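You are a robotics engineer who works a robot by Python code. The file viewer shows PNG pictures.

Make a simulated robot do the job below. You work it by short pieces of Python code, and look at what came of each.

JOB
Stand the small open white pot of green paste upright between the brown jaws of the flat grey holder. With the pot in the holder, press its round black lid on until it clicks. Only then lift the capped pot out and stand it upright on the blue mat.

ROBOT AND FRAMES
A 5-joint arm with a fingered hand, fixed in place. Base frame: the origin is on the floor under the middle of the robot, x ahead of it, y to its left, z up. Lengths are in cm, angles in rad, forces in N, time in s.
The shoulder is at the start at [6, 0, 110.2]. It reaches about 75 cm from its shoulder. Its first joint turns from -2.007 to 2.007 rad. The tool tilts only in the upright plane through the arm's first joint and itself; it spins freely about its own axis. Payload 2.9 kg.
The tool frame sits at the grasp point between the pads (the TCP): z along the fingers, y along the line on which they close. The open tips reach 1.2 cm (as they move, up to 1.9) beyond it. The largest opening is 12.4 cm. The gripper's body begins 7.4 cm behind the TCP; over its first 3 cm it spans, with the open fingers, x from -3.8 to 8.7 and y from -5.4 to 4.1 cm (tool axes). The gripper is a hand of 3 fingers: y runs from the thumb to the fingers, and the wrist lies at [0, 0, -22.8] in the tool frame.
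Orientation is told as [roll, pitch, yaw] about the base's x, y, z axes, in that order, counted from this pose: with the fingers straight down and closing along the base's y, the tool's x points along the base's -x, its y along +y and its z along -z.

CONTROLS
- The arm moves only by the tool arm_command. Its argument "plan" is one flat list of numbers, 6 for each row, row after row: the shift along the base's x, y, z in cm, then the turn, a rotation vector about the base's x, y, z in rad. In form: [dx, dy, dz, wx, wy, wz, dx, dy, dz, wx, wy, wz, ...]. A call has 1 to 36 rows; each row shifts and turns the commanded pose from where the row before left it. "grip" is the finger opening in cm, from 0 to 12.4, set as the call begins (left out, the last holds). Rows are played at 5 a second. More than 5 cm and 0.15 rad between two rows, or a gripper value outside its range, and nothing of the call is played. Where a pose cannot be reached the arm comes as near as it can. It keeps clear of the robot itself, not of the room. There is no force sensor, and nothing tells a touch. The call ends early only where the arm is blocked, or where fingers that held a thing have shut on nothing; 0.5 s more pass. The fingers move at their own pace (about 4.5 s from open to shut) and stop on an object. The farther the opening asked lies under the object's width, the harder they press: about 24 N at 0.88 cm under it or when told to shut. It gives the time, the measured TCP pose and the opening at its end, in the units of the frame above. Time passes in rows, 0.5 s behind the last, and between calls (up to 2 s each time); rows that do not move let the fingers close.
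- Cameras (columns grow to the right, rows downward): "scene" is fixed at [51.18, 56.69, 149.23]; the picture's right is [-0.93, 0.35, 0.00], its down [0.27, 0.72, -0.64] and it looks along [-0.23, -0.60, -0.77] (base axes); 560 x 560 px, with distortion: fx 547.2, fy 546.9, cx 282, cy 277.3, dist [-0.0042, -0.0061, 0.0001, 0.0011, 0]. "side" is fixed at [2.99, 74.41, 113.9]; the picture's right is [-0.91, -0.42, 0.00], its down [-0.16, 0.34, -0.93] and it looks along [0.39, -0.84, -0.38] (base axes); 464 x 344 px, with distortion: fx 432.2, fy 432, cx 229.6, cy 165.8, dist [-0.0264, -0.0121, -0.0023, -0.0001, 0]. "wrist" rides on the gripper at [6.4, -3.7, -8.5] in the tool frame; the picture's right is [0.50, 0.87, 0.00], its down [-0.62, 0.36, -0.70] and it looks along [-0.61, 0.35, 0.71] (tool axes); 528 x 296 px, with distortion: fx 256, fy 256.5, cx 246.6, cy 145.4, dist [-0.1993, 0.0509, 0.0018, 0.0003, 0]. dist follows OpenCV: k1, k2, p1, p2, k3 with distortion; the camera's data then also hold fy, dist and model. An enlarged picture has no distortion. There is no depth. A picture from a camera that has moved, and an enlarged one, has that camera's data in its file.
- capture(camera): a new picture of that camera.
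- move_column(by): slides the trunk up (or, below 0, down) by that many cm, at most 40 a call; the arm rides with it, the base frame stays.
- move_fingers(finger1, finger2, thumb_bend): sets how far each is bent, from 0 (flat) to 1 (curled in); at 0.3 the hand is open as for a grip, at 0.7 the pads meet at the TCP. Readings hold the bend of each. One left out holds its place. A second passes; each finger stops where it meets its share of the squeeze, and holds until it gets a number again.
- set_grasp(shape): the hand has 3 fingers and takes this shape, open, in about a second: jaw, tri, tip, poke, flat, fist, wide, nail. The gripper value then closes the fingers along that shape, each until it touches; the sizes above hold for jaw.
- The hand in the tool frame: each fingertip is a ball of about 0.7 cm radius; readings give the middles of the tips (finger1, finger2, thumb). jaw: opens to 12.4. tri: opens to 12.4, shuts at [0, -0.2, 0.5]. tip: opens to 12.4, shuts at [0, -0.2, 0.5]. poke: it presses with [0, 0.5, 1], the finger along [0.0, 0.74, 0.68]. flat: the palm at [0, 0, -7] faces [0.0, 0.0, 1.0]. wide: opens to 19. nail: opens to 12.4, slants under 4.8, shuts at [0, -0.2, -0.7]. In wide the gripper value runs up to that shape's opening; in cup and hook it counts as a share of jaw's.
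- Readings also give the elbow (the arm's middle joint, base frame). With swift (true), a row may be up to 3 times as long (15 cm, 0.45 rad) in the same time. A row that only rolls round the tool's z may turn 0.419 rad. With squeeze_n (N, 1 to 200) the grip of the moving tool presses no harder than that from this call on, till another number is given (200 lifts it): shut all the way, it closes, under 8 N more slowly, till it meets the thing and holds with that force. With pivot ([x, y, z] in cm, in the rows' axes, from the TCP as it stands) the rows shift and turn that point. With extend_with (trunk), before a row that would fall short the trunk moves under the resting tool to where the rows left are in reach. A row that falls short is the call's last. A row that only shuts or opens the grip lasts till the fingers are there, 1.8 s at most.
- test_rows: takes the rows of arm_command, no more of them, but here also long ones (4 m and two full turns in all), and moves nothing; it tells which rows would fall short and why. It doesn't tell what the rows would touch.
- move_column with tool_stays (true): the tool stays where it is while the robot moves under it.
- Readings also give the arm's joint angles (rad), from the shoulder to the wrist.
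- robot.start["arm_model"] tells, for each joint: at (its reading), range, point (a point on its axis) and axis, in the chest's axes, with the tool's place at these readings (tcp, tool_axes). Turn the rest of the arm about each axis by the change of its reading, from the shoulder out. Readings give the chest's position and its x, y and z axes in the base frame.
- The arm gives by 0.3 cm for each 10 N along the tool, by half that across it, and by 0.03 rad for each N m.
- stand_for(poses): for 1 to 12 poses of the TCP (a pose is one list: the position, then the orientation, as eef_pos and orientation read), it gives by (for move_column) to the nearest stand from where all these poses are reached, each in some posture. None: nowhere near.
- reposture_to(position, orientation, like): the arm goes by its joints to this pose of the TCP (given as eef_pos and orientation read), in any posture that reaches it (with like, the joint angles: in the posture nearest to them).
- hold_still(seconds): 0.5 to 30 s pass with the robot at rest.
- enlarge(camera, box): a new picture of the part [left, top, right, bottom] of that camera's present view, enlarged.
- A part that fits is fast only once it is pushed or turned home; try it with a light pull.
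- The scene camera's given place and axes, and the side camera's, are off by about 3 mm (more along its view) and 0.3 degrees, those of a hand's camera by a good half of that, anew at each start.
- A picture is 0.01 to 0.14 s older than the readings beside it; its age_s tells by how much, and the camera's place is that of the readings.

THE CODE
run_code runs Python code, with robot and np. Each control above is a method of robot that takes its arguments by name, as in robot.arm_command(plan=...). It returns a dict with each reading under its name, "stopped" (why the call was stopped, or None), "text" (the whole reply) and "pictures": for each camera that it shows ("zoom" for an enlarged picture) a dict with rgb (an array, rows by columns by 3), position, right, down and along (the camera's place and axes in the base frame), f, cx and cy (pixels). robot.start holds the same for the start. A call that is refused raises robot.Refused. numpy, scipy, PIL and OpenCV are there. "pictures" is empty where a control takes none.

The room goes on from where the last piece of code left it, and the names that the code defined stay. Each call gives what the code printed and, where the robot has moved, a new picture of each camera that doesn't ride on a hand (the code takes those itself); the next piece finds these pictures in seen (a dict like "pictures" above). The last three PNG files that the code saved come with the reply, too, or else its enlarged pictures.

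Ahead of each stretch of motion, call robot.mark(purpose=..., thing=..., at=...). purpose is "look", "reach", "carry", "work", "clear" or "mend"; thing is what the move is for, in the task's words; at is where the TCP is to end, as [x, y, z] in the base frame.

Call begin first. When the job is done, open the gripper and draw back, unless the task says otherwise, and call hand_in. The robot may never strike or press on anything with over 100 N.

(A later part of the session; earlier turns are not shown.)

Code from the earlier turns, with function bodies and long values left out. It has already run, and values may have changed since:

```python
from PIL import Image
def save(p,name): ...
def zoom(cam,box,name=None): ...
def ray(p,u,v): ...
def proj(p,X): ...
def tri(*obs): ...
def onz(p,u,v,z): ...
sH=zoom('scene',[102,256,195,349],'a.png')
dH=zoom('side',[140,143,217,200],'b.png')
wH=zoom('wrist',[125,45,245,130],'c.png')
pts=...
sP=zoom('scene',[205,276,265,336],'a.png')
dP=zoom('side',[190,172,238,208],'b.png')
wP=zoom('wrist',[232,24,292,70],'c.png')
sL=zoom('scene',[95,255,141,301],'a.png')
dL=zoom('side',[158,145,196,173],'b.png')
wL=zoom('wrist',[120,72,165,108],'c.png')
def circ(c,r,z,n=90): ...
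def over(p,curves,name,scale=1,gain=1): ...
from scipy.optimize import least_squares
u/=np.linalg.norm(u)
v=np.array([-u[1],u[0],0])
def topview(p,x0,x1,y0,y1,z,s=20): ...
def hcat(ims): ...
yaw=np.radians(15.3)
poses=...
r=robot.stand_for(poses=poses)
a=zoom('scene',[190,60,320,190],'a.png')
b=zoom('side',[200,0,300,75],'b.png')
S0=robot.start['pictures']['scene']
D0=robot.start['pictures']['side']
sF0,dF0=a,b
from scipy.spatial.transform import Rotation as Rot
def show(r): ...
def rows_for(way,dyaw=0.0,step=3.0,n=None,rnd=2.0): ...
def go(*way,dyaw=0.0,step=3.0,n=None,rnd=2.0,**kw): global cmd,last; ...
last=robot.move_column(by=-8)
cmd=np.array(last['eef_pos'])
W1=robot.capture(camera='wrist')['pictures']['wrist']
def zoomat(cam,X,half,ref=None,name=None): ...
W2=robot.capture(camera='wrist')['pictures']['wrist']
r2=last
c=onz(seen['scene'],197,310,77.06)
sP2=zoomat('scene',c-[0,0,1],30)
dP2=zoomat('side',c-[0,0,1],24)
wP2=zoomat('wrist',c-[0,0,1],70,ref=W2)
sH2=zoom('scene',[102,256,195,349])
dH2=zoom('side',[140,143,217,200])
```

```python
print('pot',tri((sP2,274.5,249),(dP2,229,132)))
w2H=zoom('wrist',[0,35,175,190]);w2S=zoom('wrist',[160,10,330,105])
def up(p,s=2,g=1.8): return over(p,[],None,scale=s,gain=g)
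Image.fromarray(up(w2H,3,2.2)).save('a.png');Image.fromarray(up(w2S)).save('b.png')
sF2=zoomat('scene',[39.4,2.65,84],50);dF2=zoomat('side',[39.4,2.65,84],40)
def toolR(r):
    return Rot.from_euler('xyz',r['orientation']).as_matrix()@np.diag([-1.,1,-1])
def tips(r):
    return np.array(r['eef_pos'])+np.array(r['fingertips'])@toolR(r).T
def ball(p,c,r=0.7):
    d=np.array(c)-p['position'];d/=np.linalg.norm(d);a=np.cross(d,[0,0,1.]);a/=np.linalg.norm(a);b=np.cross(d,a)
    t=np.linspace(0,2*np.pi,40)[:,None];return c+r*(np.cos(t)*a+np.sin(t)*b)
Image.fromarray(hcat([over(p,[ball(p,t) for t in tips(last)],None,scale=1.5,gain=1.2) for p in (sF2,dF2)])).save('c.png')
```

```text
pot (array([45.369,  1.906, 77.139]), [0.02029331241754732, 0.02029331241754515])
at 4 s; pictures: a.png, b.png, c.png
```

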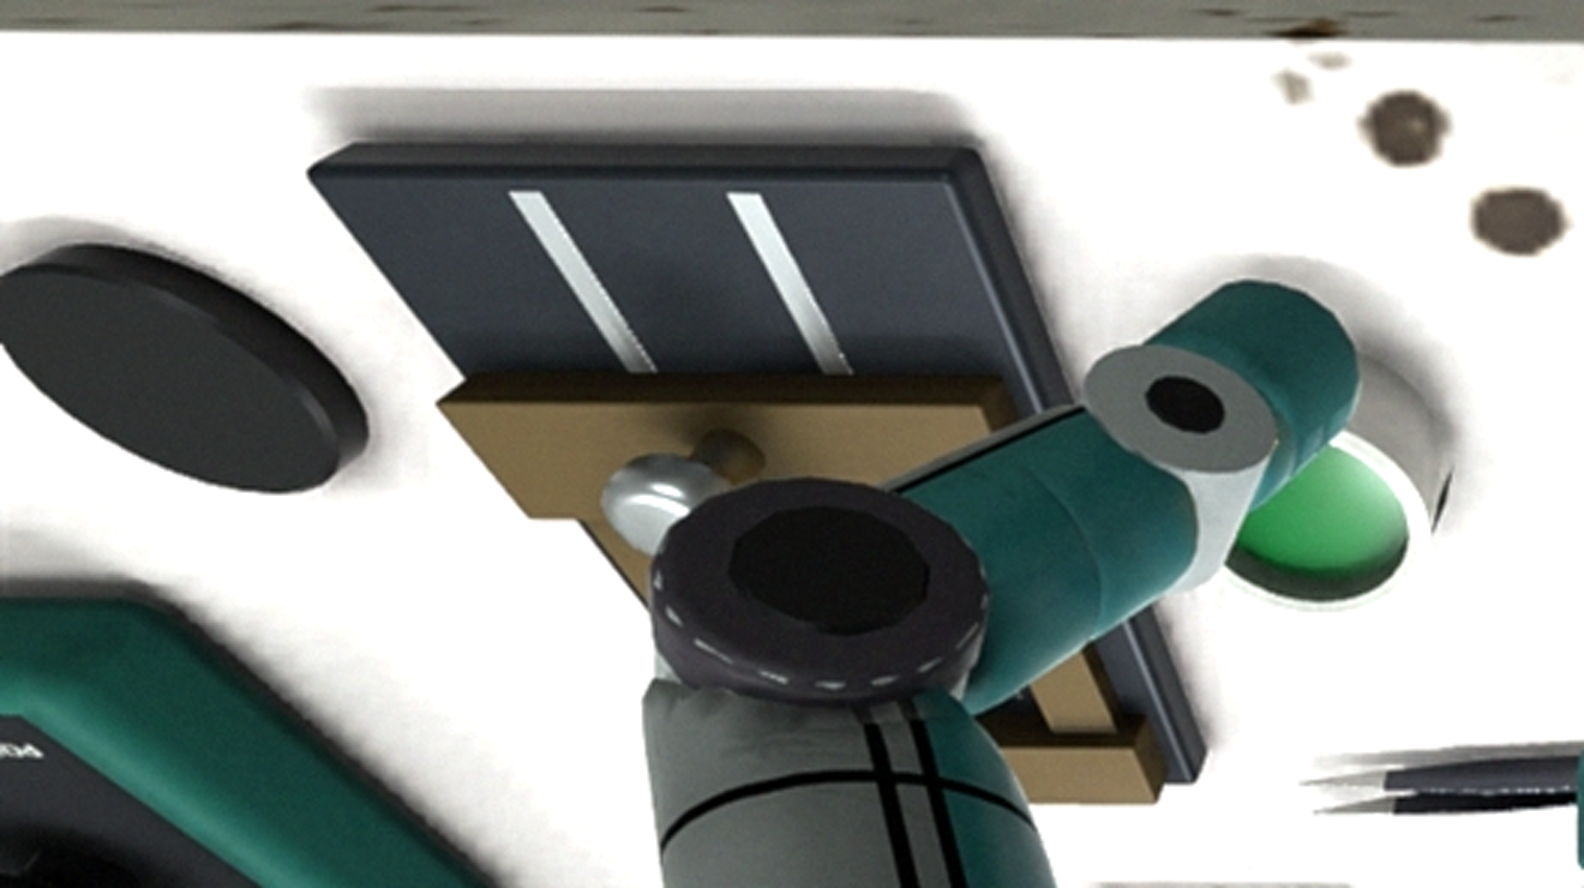

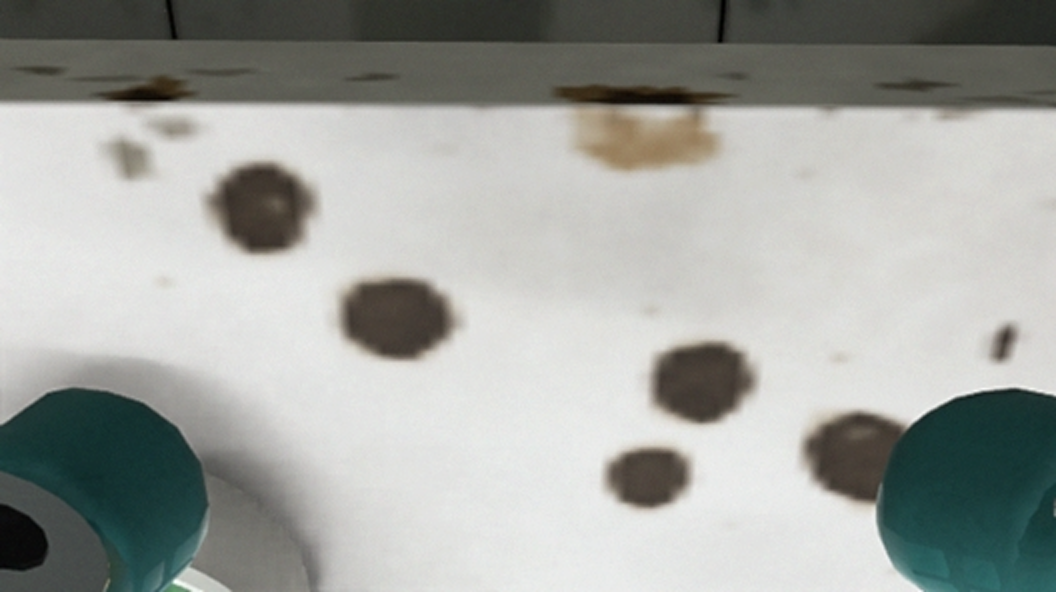

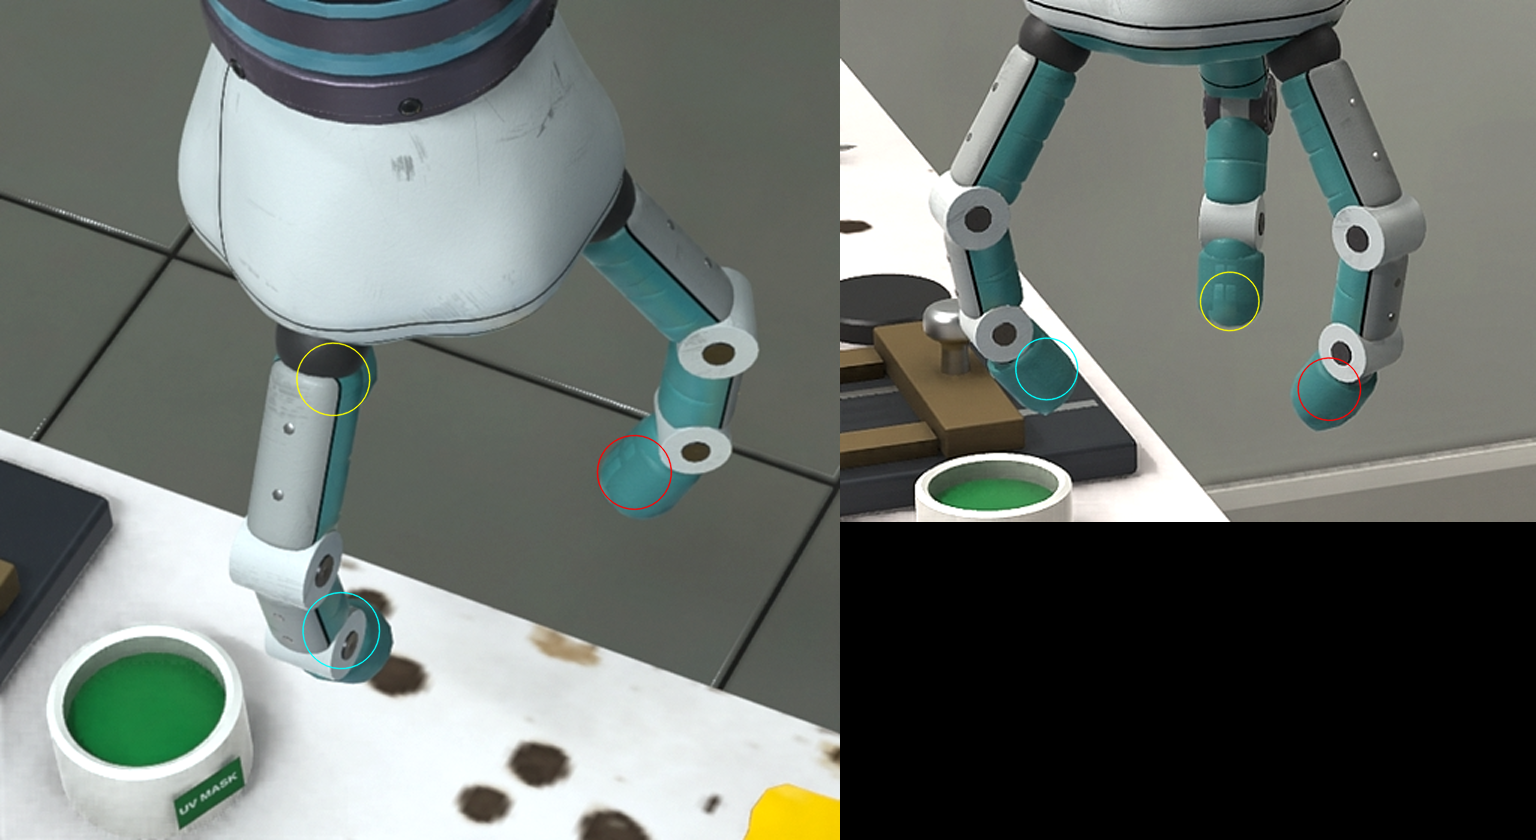

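```python
def ds(p,u,v,s): return (p,(u+0.5)/s-0.5,(v+0.5)/s-0.5)
obs={
'stripe1':[(sH,370,121),(dH,349,131),(wH,228,80),ds(w2H,525,192,3)],
'stripe2':[(sH,454,152),(dH,370,157),(wH,282,65),ds(w2H,742,194,3)],
'jawK a':pts['jawK a']+[ds(w2H,981,404,3)],
'jawK c':pts['jawK c']+[ds(w2H,529,518,3)],
'jawK d':pts['jawK d']+[ds(w2H,437,403,3)],
'jawF a':pts['jawF a']+[ds(w2H,1135,746,3)],
'jawF b':pts['jawF b']+[ds(w2H,1158,802,3)],
'b1':pts['base far robot']+[ds(w2H,308,176,3)],
'b2':pts['base_corner(right/robot side)']+[ds(w2H,950,176,3)],
'spot':[(sP,442,468),(dP,214,305),(wP,428,154),ds(w2S,864,457,2)],
'spot2':[(sP,296,427),(dP,160,251),ds(w2S,648,477,2)],
'spot3':[(sP,162,208),(wP,124,110),ds(w2S,263,207,2)],
'spot4':[(sP,549,427),(dP,308,323),(wP,475,80),ds(w2S,1003,343,2)],
'spot5':[(sP,108,163),(wP,66,104),ds(w2S,129,158,2)],
}
def camname(p):
    if np.allclose(p['position'],S0['position']): return 0
    if np.allclose(p['position'],D0['position']): return 1
    return 2
CAL=np.zeros((3,6))
def fix(p,cal=None):
    cal=CAL if cal is None else cal
    c=cal[camname(p)];R=np.stack([p['right'],p['down'],p['along']],1)
    q=dict(p);q['position']=np.array(p['position'])+R@c[:3];R=R@Rot.from_rotvec(c[3:]).as_matrix()
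    q['right'],q['down'],q['along']=R.T;return q
sig=np.array([[.3,.3,.5,.005,.005,.005]]*2+[[.17,.17,.25,.003,.003,.003]])
def bundle(obs):
    keys=list(obs);X0=np.array([tri(*obs[k])[0] for k in keys])
    def res(x):
        cal=x[:18].reshape(3,6)*sig;X=x[18:].reshape(-1,3);r=list(x[:18])
        for k,Xk in zip(keys,X):
            for p,a,b in obs[k]:
                q=fix(p,cal);d=(Xk-q['position'])@q['along']
                r+=list((proj(q,Xk)[0]-[a,b])*d/q['f']/0.05)
        return np.array(r)
    s=least_squares(res,np.r_[np.zeros(18),X0.ravel()],loss='soft_l1')
    return s.x[:18].reshape(3,6)*sig,dict(zip(keys,s.x[18:].reshape(-1,3))),np.sqrt(np.mean(s.fun[18:]**2))*0.05
CAL,Q,e=bundle(obs);print(CAL,e)
for k in Q: print(k,Q[k])
def trif(*o): return tri(*[(fix(p),a,b) for p,a,b in o])
print('pot old',trif((sP,267,253),(dP,227,126),(wP,259,163)))
print('pot',trif((sP2,274.5,249),(dP2,229,132)))
print('pot inner rim',trif((sP2,274,248),(dP2,229.5,133)))
print('lid top',trif((sL,272,266),(dL,229,149),(wL,258,162)))
for k,o in pts.items():
    X,e=trif(*o);print(k,X,round(X@u,2),round(X@v,2),np.round(e,2))
```

```text
[[-0.226  0.041  0.116 -0.001 -0.001  0.001]
 [ 0.003  0.053  0.092 -0.001 -0.001  0.   ]
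 [-0.048 -0.    -0.134  0.004 -0.    -0.002]] 0.030882857650616324
stripe1 [49.048 -8.185 75.792]
stripe2 [47.054 -6.201 75.785]
jawK a [47.176 -2.596 76.668]
jawK c [53.987 -6.566 76.67 ]
jawK d [52.573 -7.978 76.638]
jawF a [52.33   2.536 76.66 ]
jawF b [53.522  3.655 76.614]
b1 [ 50.779 -10.237  75.699]
b2 [44.921 -4.445 75.706]
spot [37.783  6.71  74.803]
spot2 [39.911  4.981 74.818]
spot3 [40.716 -0.58  74.81 ]
spot4 [35.711  6.595 74.811]
spot5 [41.332 -1.925 74.817]
pot old (array([39.529,  2.565, 76.765]), [0.012447473187773193, 0.005312286395460938, 0.014012028907784045])
pot (array([45.641,  1.679, 76.811]), [0.020684028347325474, 0.020684028347309407])
pot inner rim (array([45.647,  1.635, 76.775]), [0.011887464484726898, 0.011887464484714115])
lid top (array([ 56.689, -11.331,  75.336]), [0.00944396409444887, 0.020051527649642603, 0.012333377782806612])
knob [50.431 -4.806 78.26 ] 32.08 -39.2 [0.02 0.01 0.01]
base_corner(right/robot side) [44.883 -4.498 75.631] 28.4 -35.05 [0.04 0.09 0.12]
base_corner(near) [53.644  4.327 75.66 ] 40.83 -35.06 [0.09 0.03 0.08]
base far robot [ 50.768 -10.27   75.654] 28.44 -43.29 [0.04 0.03 0.06]
base left [59.506 -1.485 75.714] 40.83 -43.31 [0.03 0.03]
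jawK a [47.168 -2.554 76.69 ] 31.39 -35.3 [0.01 0.01 0.01]
jawK b [48.663 -1.262 76.635] 33.36 -35.45 [0.06 0.03 0.05]
jawK c [53.991 -6.574 76.666] 33.33 -42.98 [0.02 0.04 0.03]
jawK d [52.57  -7.976 76.644] 31.34 -42.95 [0.02 0.02]
jawF a [52.34   2.567 76.708] 38.67 -35.37 [0.02 0.06 0.07]
jawF b [53.529  3.646 76.61 ] 40.27 -35.46 [0.03 0.02 0.03]
jawF c [58.895 -1.705 76.605] 40.24 -43.03 [0.03 0.06 0.04]
jawF d [57.745 -2.787 76.626] 38.67 -42.98 [0.04 0.04 0.01]
at 4 s; pictures: none, as the robot has not moved
```

```python
J={'f1 distal':[ds(sF2,696,451,1.5),ds(dF2,501,352,1.5)],'f2 distal':[ds(sF2,349,641,1.5),ds(dF2,164,333,1.5)],
'f1 mid':[ds(sF2,718,353,1.5),ds(dF2,517,235,1.5)],'f2 mid':[ds(sF2,324,571,1.5),ds(dF2,138,218,1.5)]}
J0={'f1 distal':[(sF0,445,350),(dF0,330,208)],'f2 distal':[(sF0,112,428),(dF0,79,195)],'f1 mid':[(sF0,414,273),(dF0,318,131)],'f2 mid':[(sF0,128,337),(dF0,102,123)],
'f1 tipball':[(sF0,460,385),(dF0,352,254)],'f2 tipball':[(sF0,92,472),(dF0,70,238)],'th tipball':[(sF0,180,248),(dF0,298,217)]}
for JJ,r in ((J,r2),(J0,robot.start)):
  for k,o in JJ.items():
    out=[]
    for f in (tri,trif):
        X,e=f(*o);T=toolR(r).T@(X-r['eef_pos']);a=np.radians({'f1':30,'f2':150,'th':270}[k[:2]])
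        out+=[T,np.array([T[0]*np.cos(a)+T[1]*np.sin(a),-T[0]*np.sin(a)+T[1]*np.cos(a)]),round(e[0],2)]
    print(k,*out)
over(W2,[ball(W2,t) for t in tips(r2)],'a.png',scale=2,gain=1.5);
```

```text
f1 distal [ 3.844  3.163 -1.036] [4.911 0.818] 0.05 [ 3.677  2.9   -0.733] [4.634 0.674] 0.0
f2 distal [-3.744  3.128 -1.024] [ 4.806 -0.837] 0.08 [-3.933  2.86  -0.726] [ 4.836 -0.51 ] 0.03
f1 mid [ 4.231  3.467 -3.883] [5.397 0.887] 0.03 [ 4.067  3.21  -3.593] [5.127 0.746] 0.02
f2 mid [-4.172  3.479 -3.817] [ 5.353 -0.927] 0.04 [-4.36   3.216 -3.532] [ 5.384 -0.605] 0.01
f1 distal [ 5.447  4.067 -1.372] [6.751 0.798] 0.09 [ 5.262  3.886 -1.141] [6.5   0.734] 0.03
f2 distal [-5.146  3.98  -1.336] [ 6.447 -0.874] 0.04 [-5.356  3.793 -1.115] [ 6.535 -0.607] 0.01
f1 mid [ 4.644  3.525 -4.04 ] [5.784 0.731] 0.04 [ 4.46   3.346 -3.817] [5.536 0.668] 0.01
f2 mid [-4.288  3.581 -4.073] [ 5.504 -0.958] 0.05 [-4.491  3.397 -3.858] [ 5.588 -0.697] 0.01
f1 tipball [6.191 3.63  0.379] [7.176 0.049] 0.03 [6.005 3.448 0.615] [ 6.924 -0.017] 0.03
f2 tipball [-5.81   3.544  0.43 ] [ 6.804 -0.165] 0.01 [-6.023  3.354  0.657] [6.894 0.107] 0.03
th tipball [ 0.193 -6.678  0.429] [6.678 0.193] 0.02 [-0.005 -6.874  0.667] [ 6.874 -0.005] 0.03
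at 4 s; pictures: a.png
```

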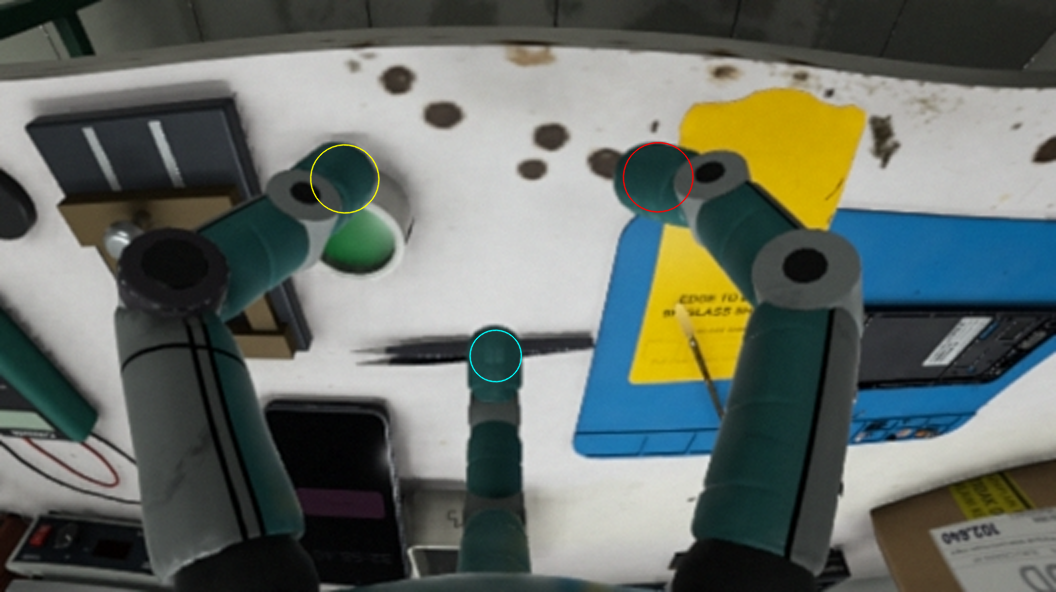

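```python
cmd=np.array([39.40,2.67,82.37])
pot=np.array([45.62,1.66])
robot.mark(purpose='reach',thing='small open white pot of green paste',at=[*pot,76.95])
go([*pot,80.8],[*pot,76.95],grip=5.4,step=2.0,rnd=2.0)
r3=last
def views(X,curves=None,name='a.png',hs=(40,32,110),gain=(1.1,1.1,1.6),scale=1):
    W=robot.capture(camera='wrist')['pictures']['wrist']
    ps=[zoomat('scene',X,hs[0]),zoomat('side',X,hs[1]),zoomat('wrist',X,hs[2],ref=W)]
    for p,g,n in zip(ps,gain,'abc'):
        q=fix(p);over(q,curves(q) if curves else [],n+'.png',scale=2,gain=g)
    return ps
V3=views([*pot,76.5],lambda q:[circ(pot,1.8,76.83)]+[ball(q,t) for t in tips(last)])
```

```text
{'stopped': None, 't': 6.2, 'eef_pos': [45.77, 1.59, 76.97], 'orientation': [-0.001, 0.004, 0.268], 'gripper_width': 5.32, 'bend': [0.53, 0.53, 0.53], 'fingertips': [[3.0, 1.78, 0.52], [-2.95, 1.7, 0.47], [0.0, -3.42, 0.43]], 'joint angles': [-0.038, 0.913, 0.0, 1.686, 0.0, 0.546, -1.801], 'chest position': [0.15, 0.09, 102.12]}
cmd [45.62  1.66 76.95]
at 6 s; pictures: scene, side, a.png, b.png, c.png
```

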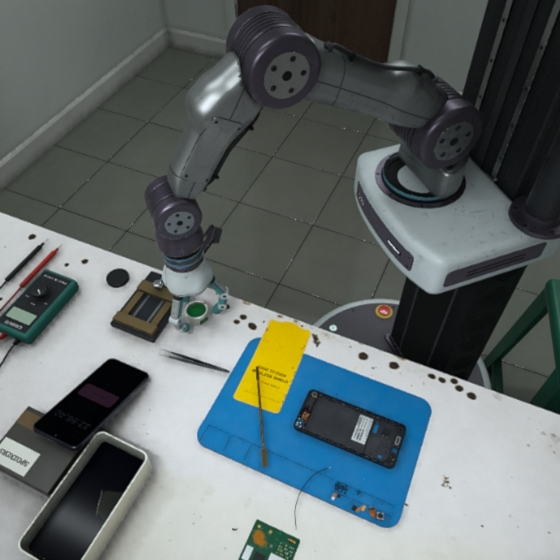

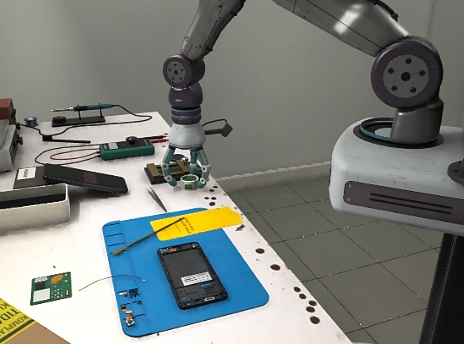

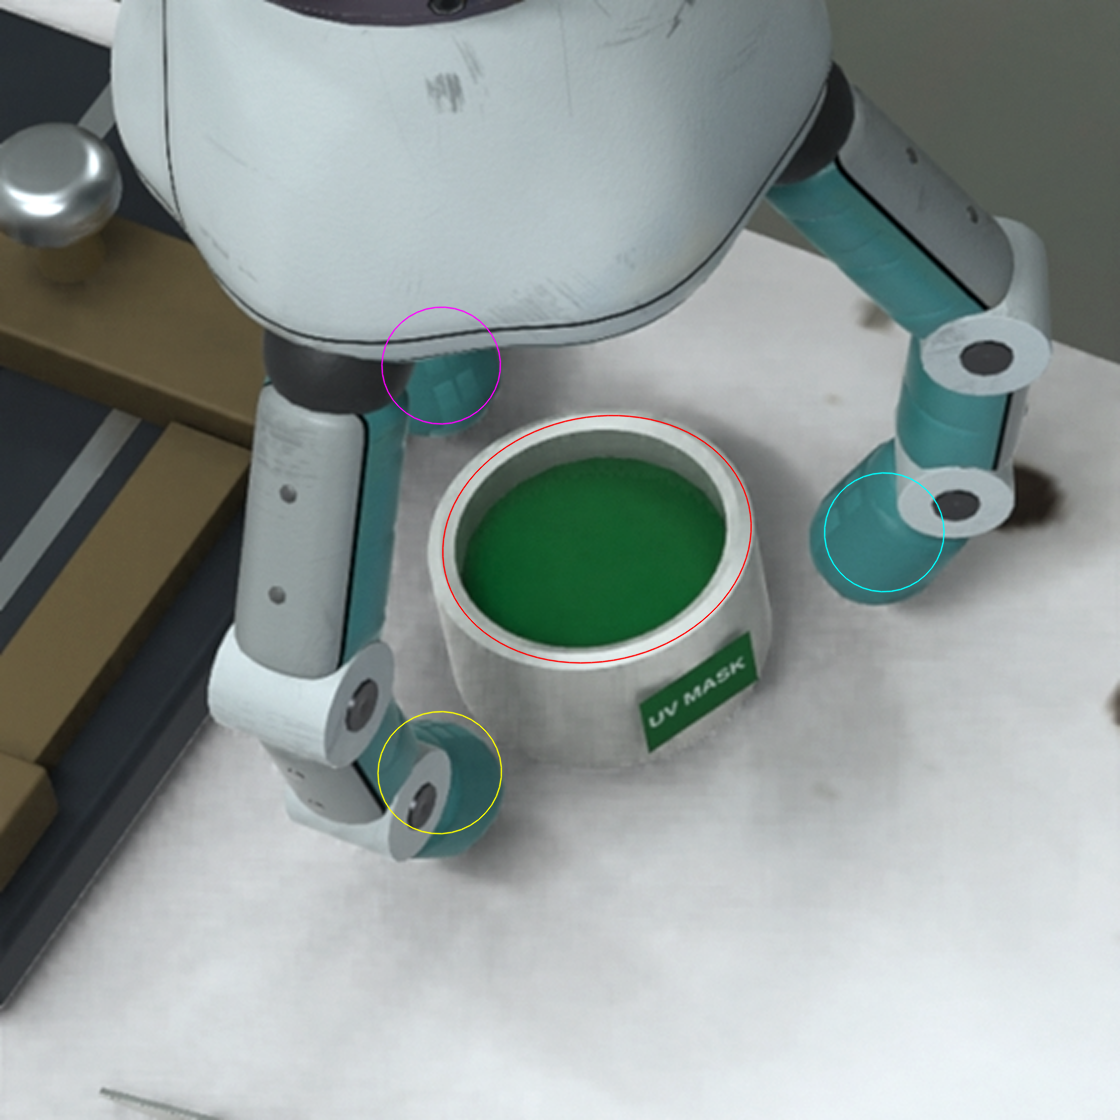

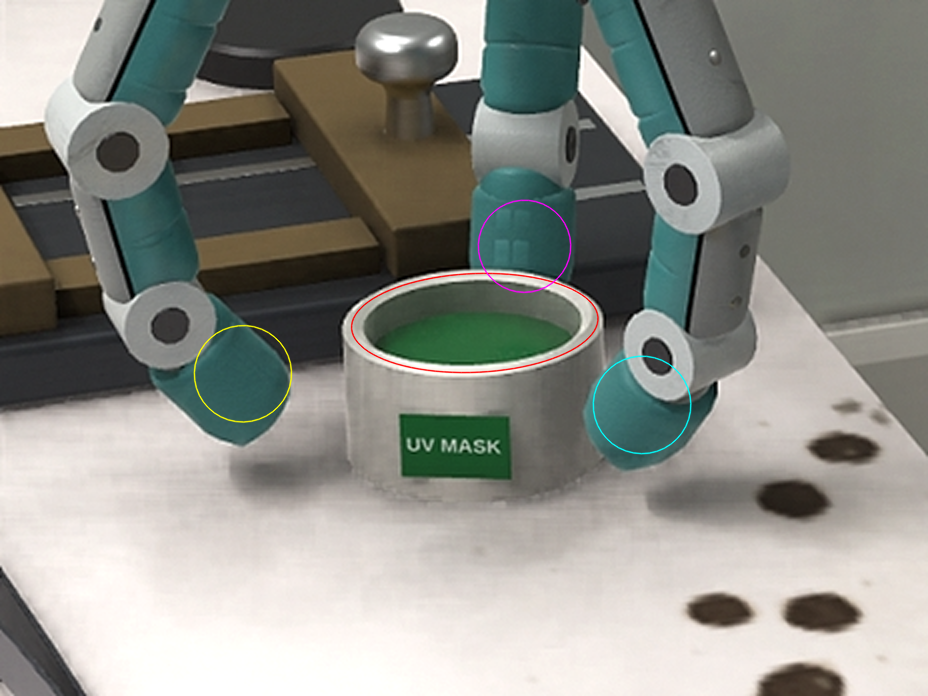

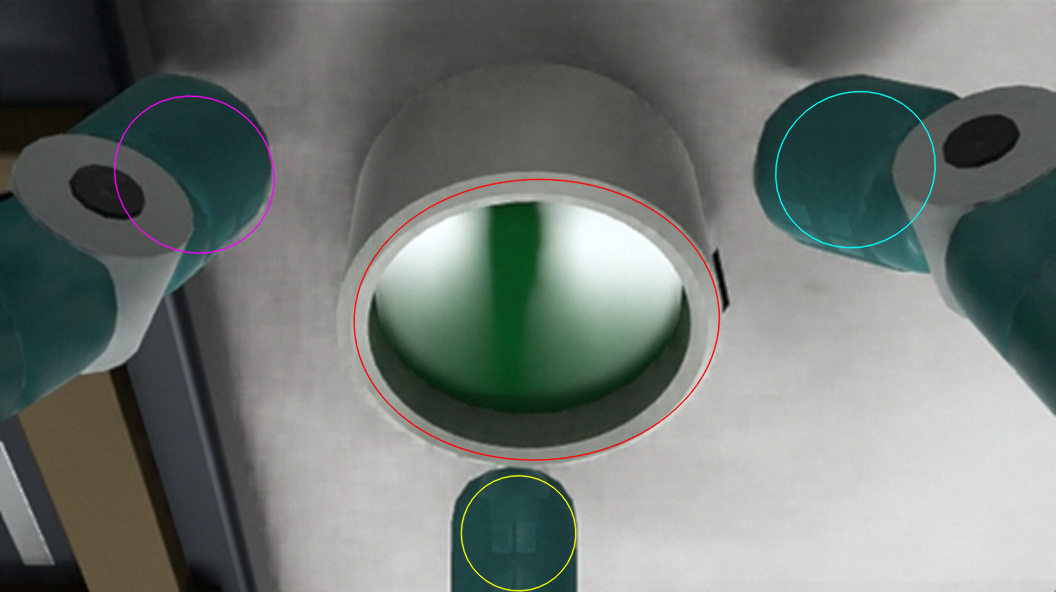

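```python
last=robot.arm_command(plan=[0]*6,grip=0,squeeze_n=10);show(last);r4=last
V4=views([*pot,76.5],lambda q:[circ(last['eef_pos'],1.8,76.83)]+[ball(q,t) for t in tips(last)])
```

```text
{'stopped': None, 't': 7.6, 'eef_pos': [45.77, 1.59, 76.95], 'orientation': [-0.001, 0.002, 0.268], 'gripper_width': 3.29, 'bend': [0.59, 0.6, 0.59], 'fingertips': [[2.03, 1.15, 0.52], [-1.85, 1.08, 0.52], [-0.12, -2.24, 0.55]], 'joint angles': [-0.038, 0.913, 0.0, 1.688, 0.0, 0.545, -1.801], 'chest position': [0.16, 0.09, 102.12]}
at 8 s; pictures: scene, side, a.png, b.png, c.png
```

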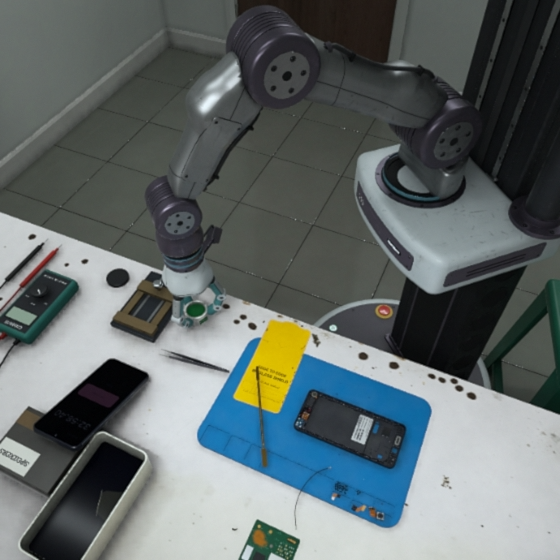

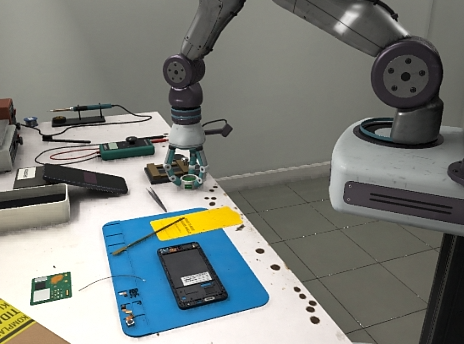

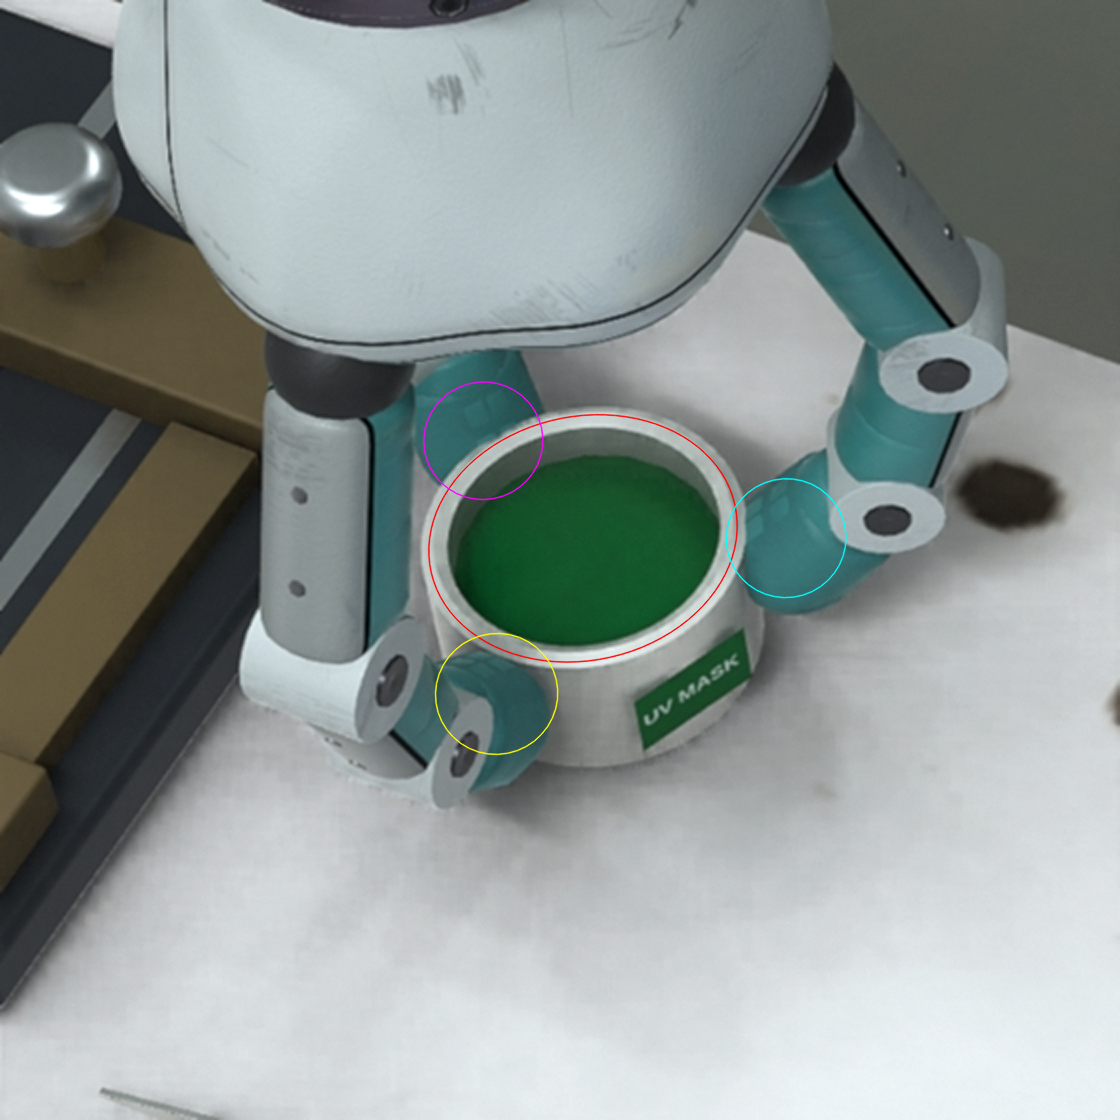

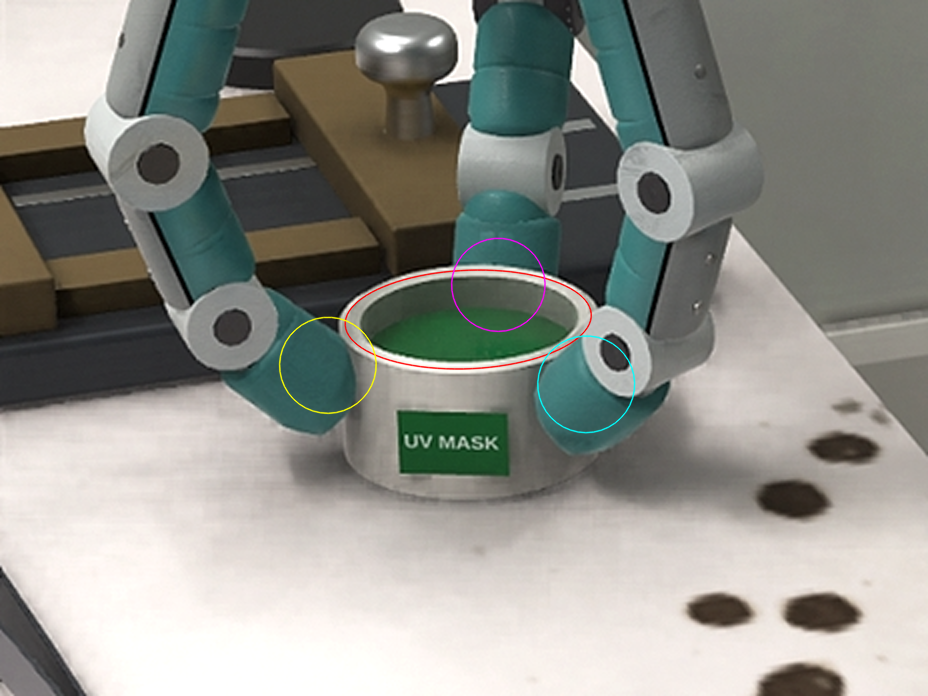

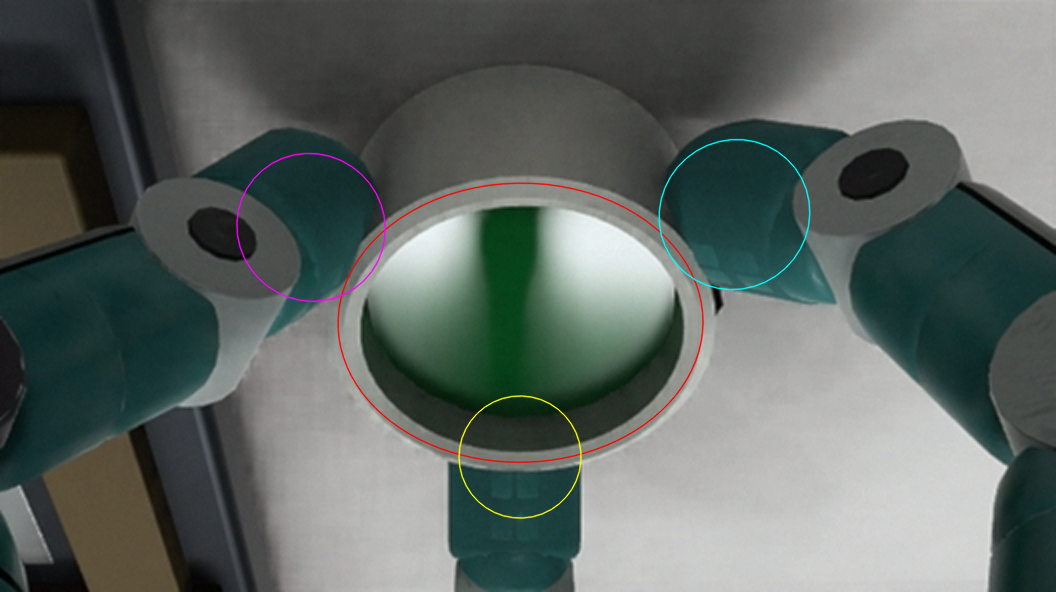

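```python
cmd=np.array([45.75,1.60,76.95])
H=(35.68*u-39.2*v)[:2];print(H)
robot.mark(purpose='carry',thing='small open white pot of green paste',at=[*H,77.85])
go([45.75,1.6,81.5],[*H,81.5],[*H,79.2],step=2.0,rnd=2.2)
r5=last
def UV(l,z): return np.array([a*u+b*v+[0,0,z] for a,b in l])
pocket=UV([(33.345,-37.0),(38.67,-37.0),(38.67,-41.4),(33.345,-41.4),(33.345,-37.0)],76.35)
V5=views([*H,77.5],lambda q:[circ(last['eef_pos'],1.8,last['eef_pos'][2]-0.08),pocket,circ(last['eef_pos'],1.9,76.35)])
```

```text
[52.959 -2.249]
{'stopped': None, 't': 10.3, 'eef_pos': [52.99, -2.27, 79.13], 'orientation': [-0.001, 0.002, 0.268], 'gripper_width': 3.28, 'bend': [0.59, 0.6, 0.59], 'fingertips': [[2.03, 1.15, 0.52], [-1.85, 1.08, 0.52], [-0.12, -2.24, 0.55]], 'joint angles': [0.049, 1.061, 0.0, 1.185, 0.0, 0.897, -1.888], 'chest position': [-0.01, 0.18, 102.3]}
cmd [52.959 -2.249 79.2  ]
at 10 s; pictures: scene, side, a.png, b.png, c.png
```

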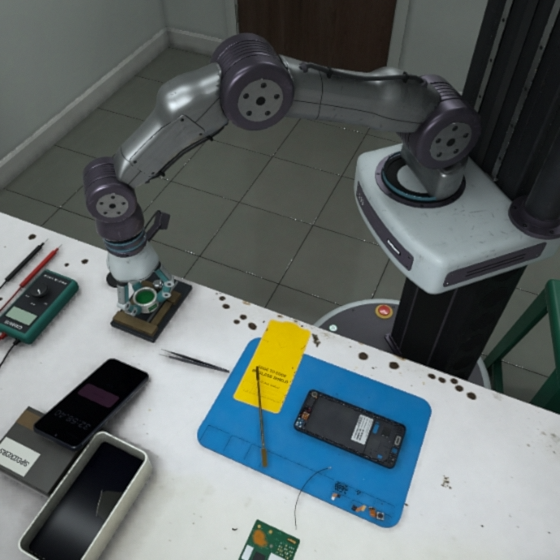

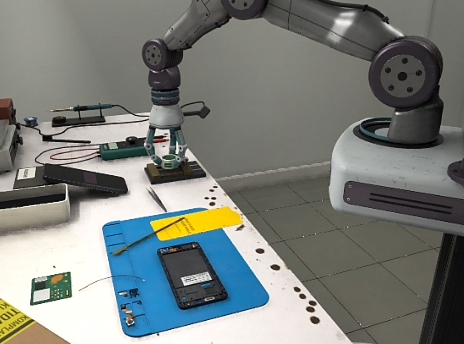

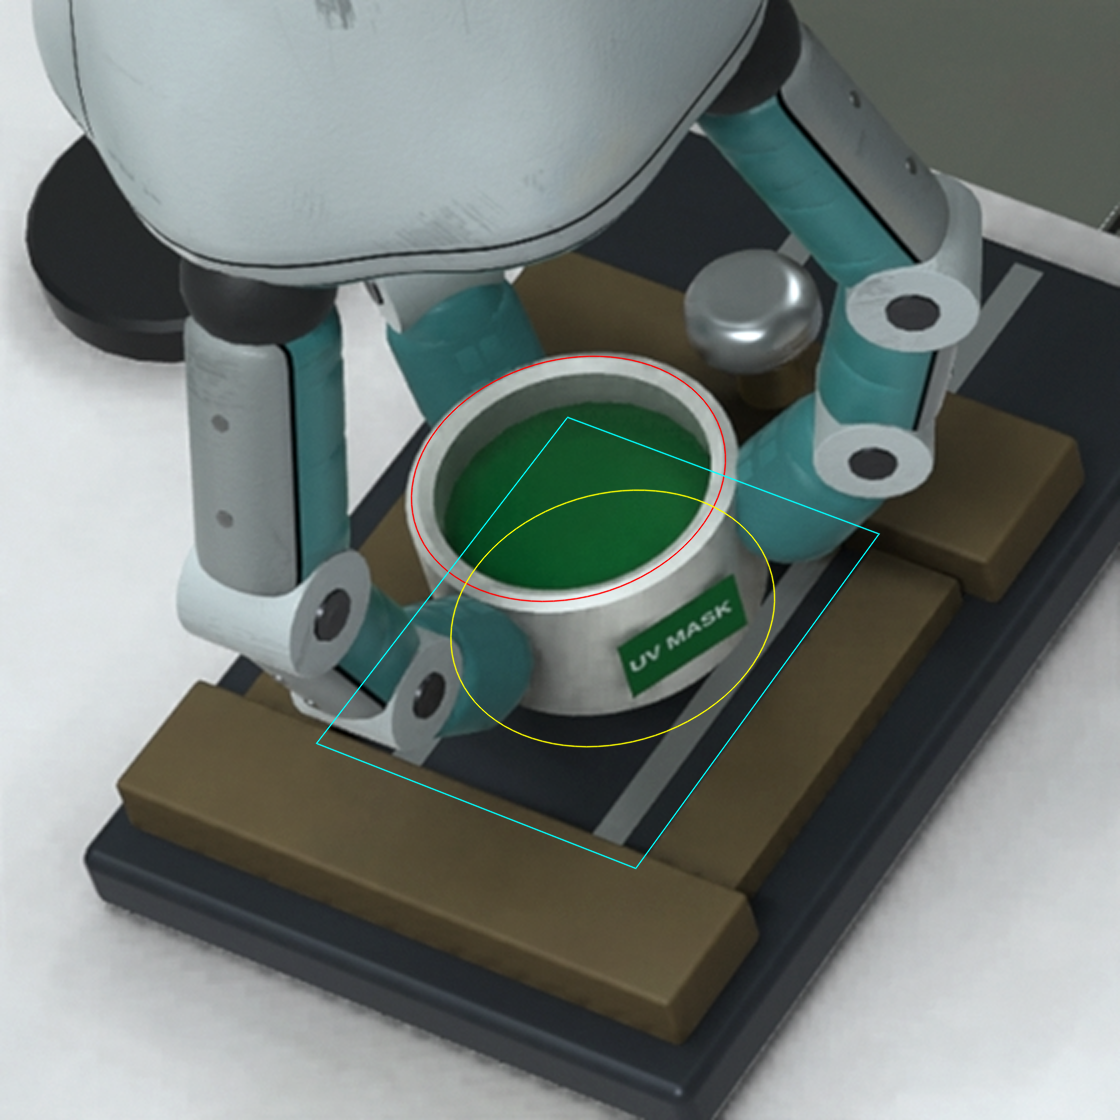

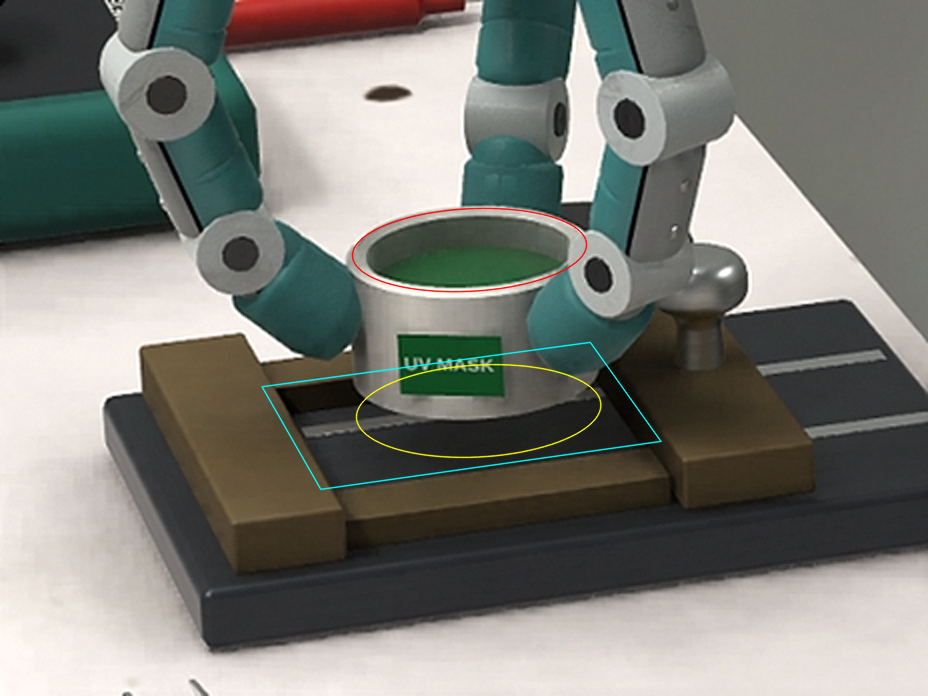

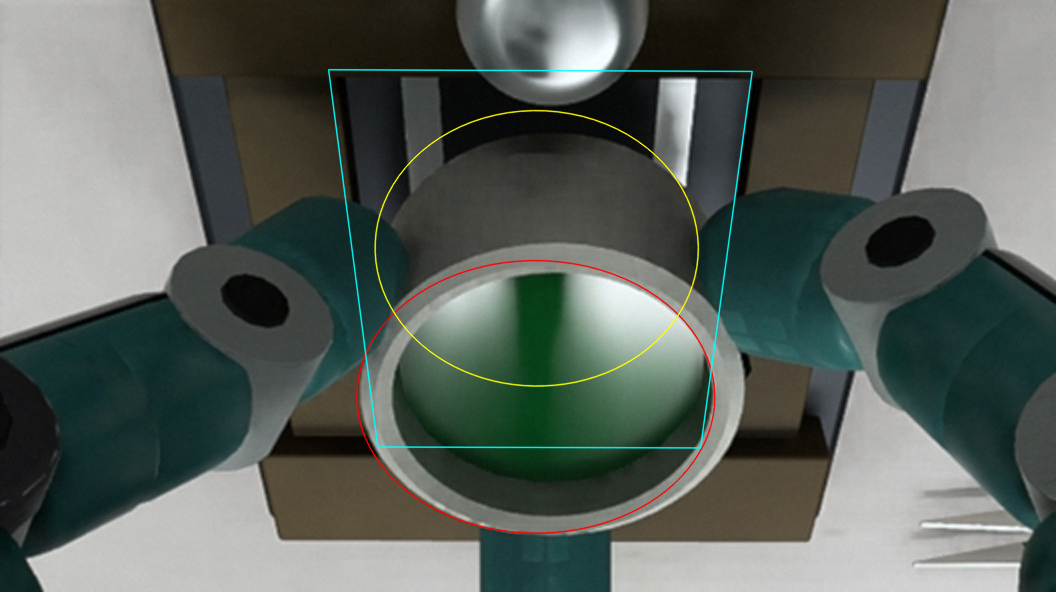

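```python
go([*H,77.88],n=4)
r6=last
V6=views([*H,77.2],lambda q:[circ(H,1.8,77.75)])
```

```text
{'stopped': None, 't': 11.6, 'eef_pos': [53.01, -2.21, 77.94], 'orientation': [-0.001, 0.002, 0.268], 'gripper_width': 3.29, 'bend': [0.59, 0.6, 0.59], 'fingertips': [[2.03, 1.15, 0.52], [-1.85, 1.08, 0.52], [-0.12, -2.24, 0.55]], 'joint angles': [0.049, 1.091, 0.0, 1.183, 0.0, 0.873, -1.887], 'chest position': [-0.06, 0.19, 102.3]}
cmd [52.959 -2.249 77.88 ]
at 12 s; pictures: scene, side, a.png, b.png, c.png
```

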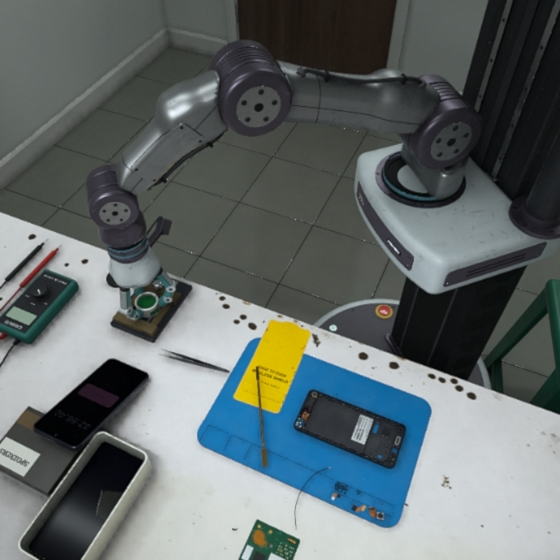

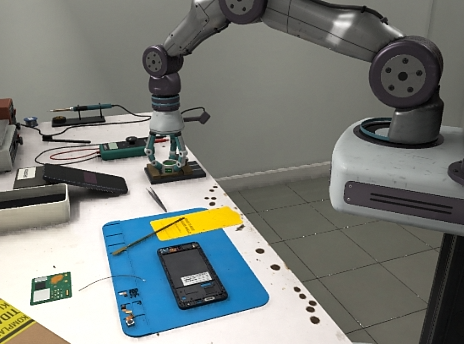

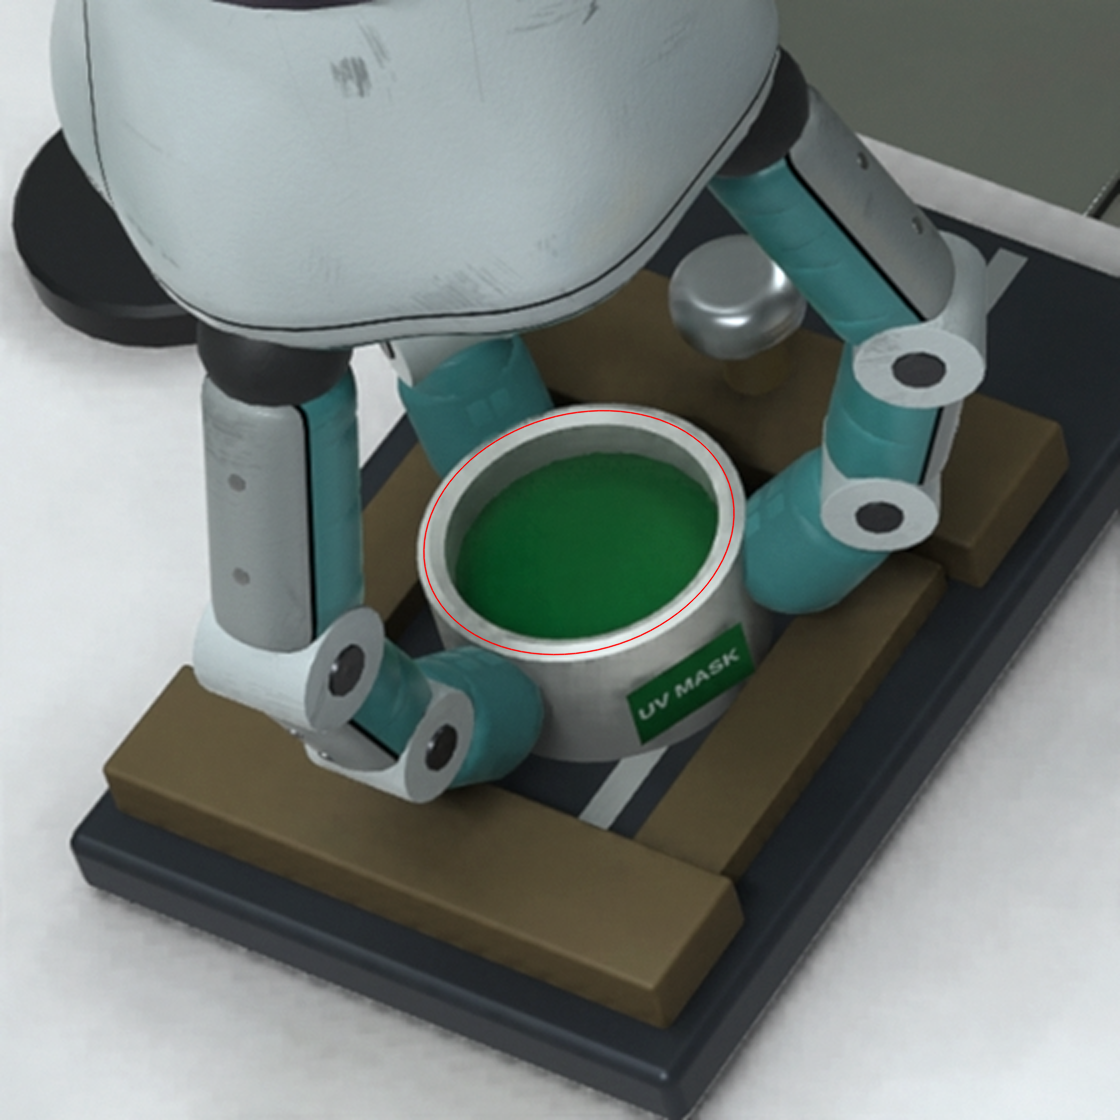

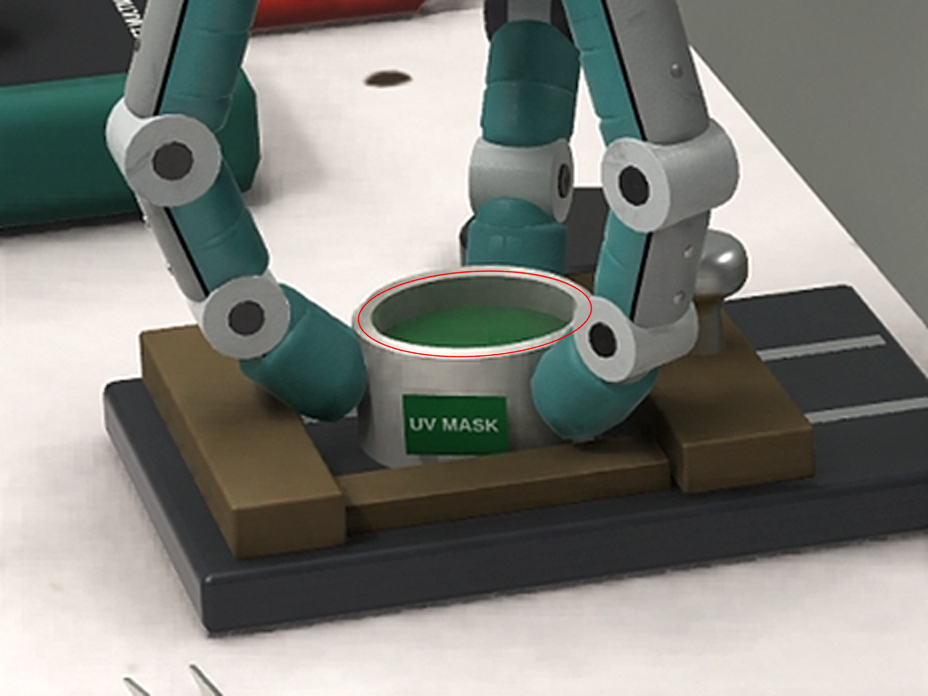

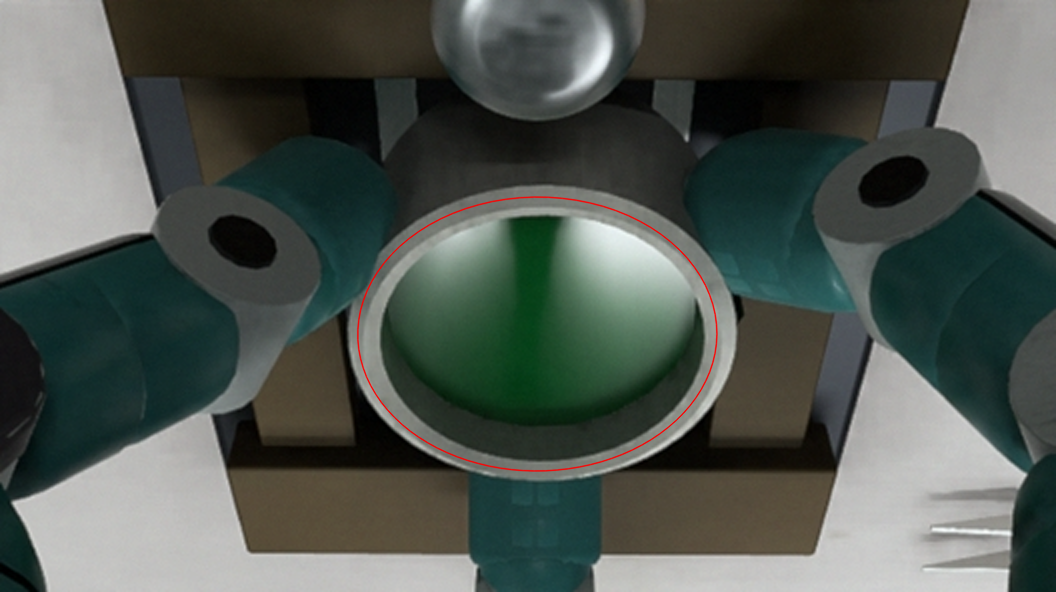

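```python
L=np.array([56.68,-11.33])
for uv in ((78,282),(48,270),(35,335)):
    X=onz(fix(S0),*uv,77.3);print(X,X@u,X@v,np.linalg.norm(X[:2]-L))
R=rows_for([cmd,[*H,81.6],[*L,81.6],[*L,76.2]],step=2.0,rnd=2.2)
print(len(R),robot.test_rows(plan=[float(x) for x in R.ravel()])['text'])
```

```text
[ 63.005 -10.776  77.3  ] 36.69484163669042 -52.338374646659624 6.349648639771114
[ 67.527 -15.378  77.3  ] 36.60879437338836 -58.78955132689964 11.578030312135141
[70.784 -2.197 77.3  ] 48.26420365831007 -51.824770240152624 16.80302731355596
14 every row is in reach
fingertips at the last pose, as now bent (base frame): [[54.3, -10.7, 75.7], [58.1, -9.7, 75.7], [57.1, -13.4, 75.7]]
at 12 s; pictures: scene, side
```

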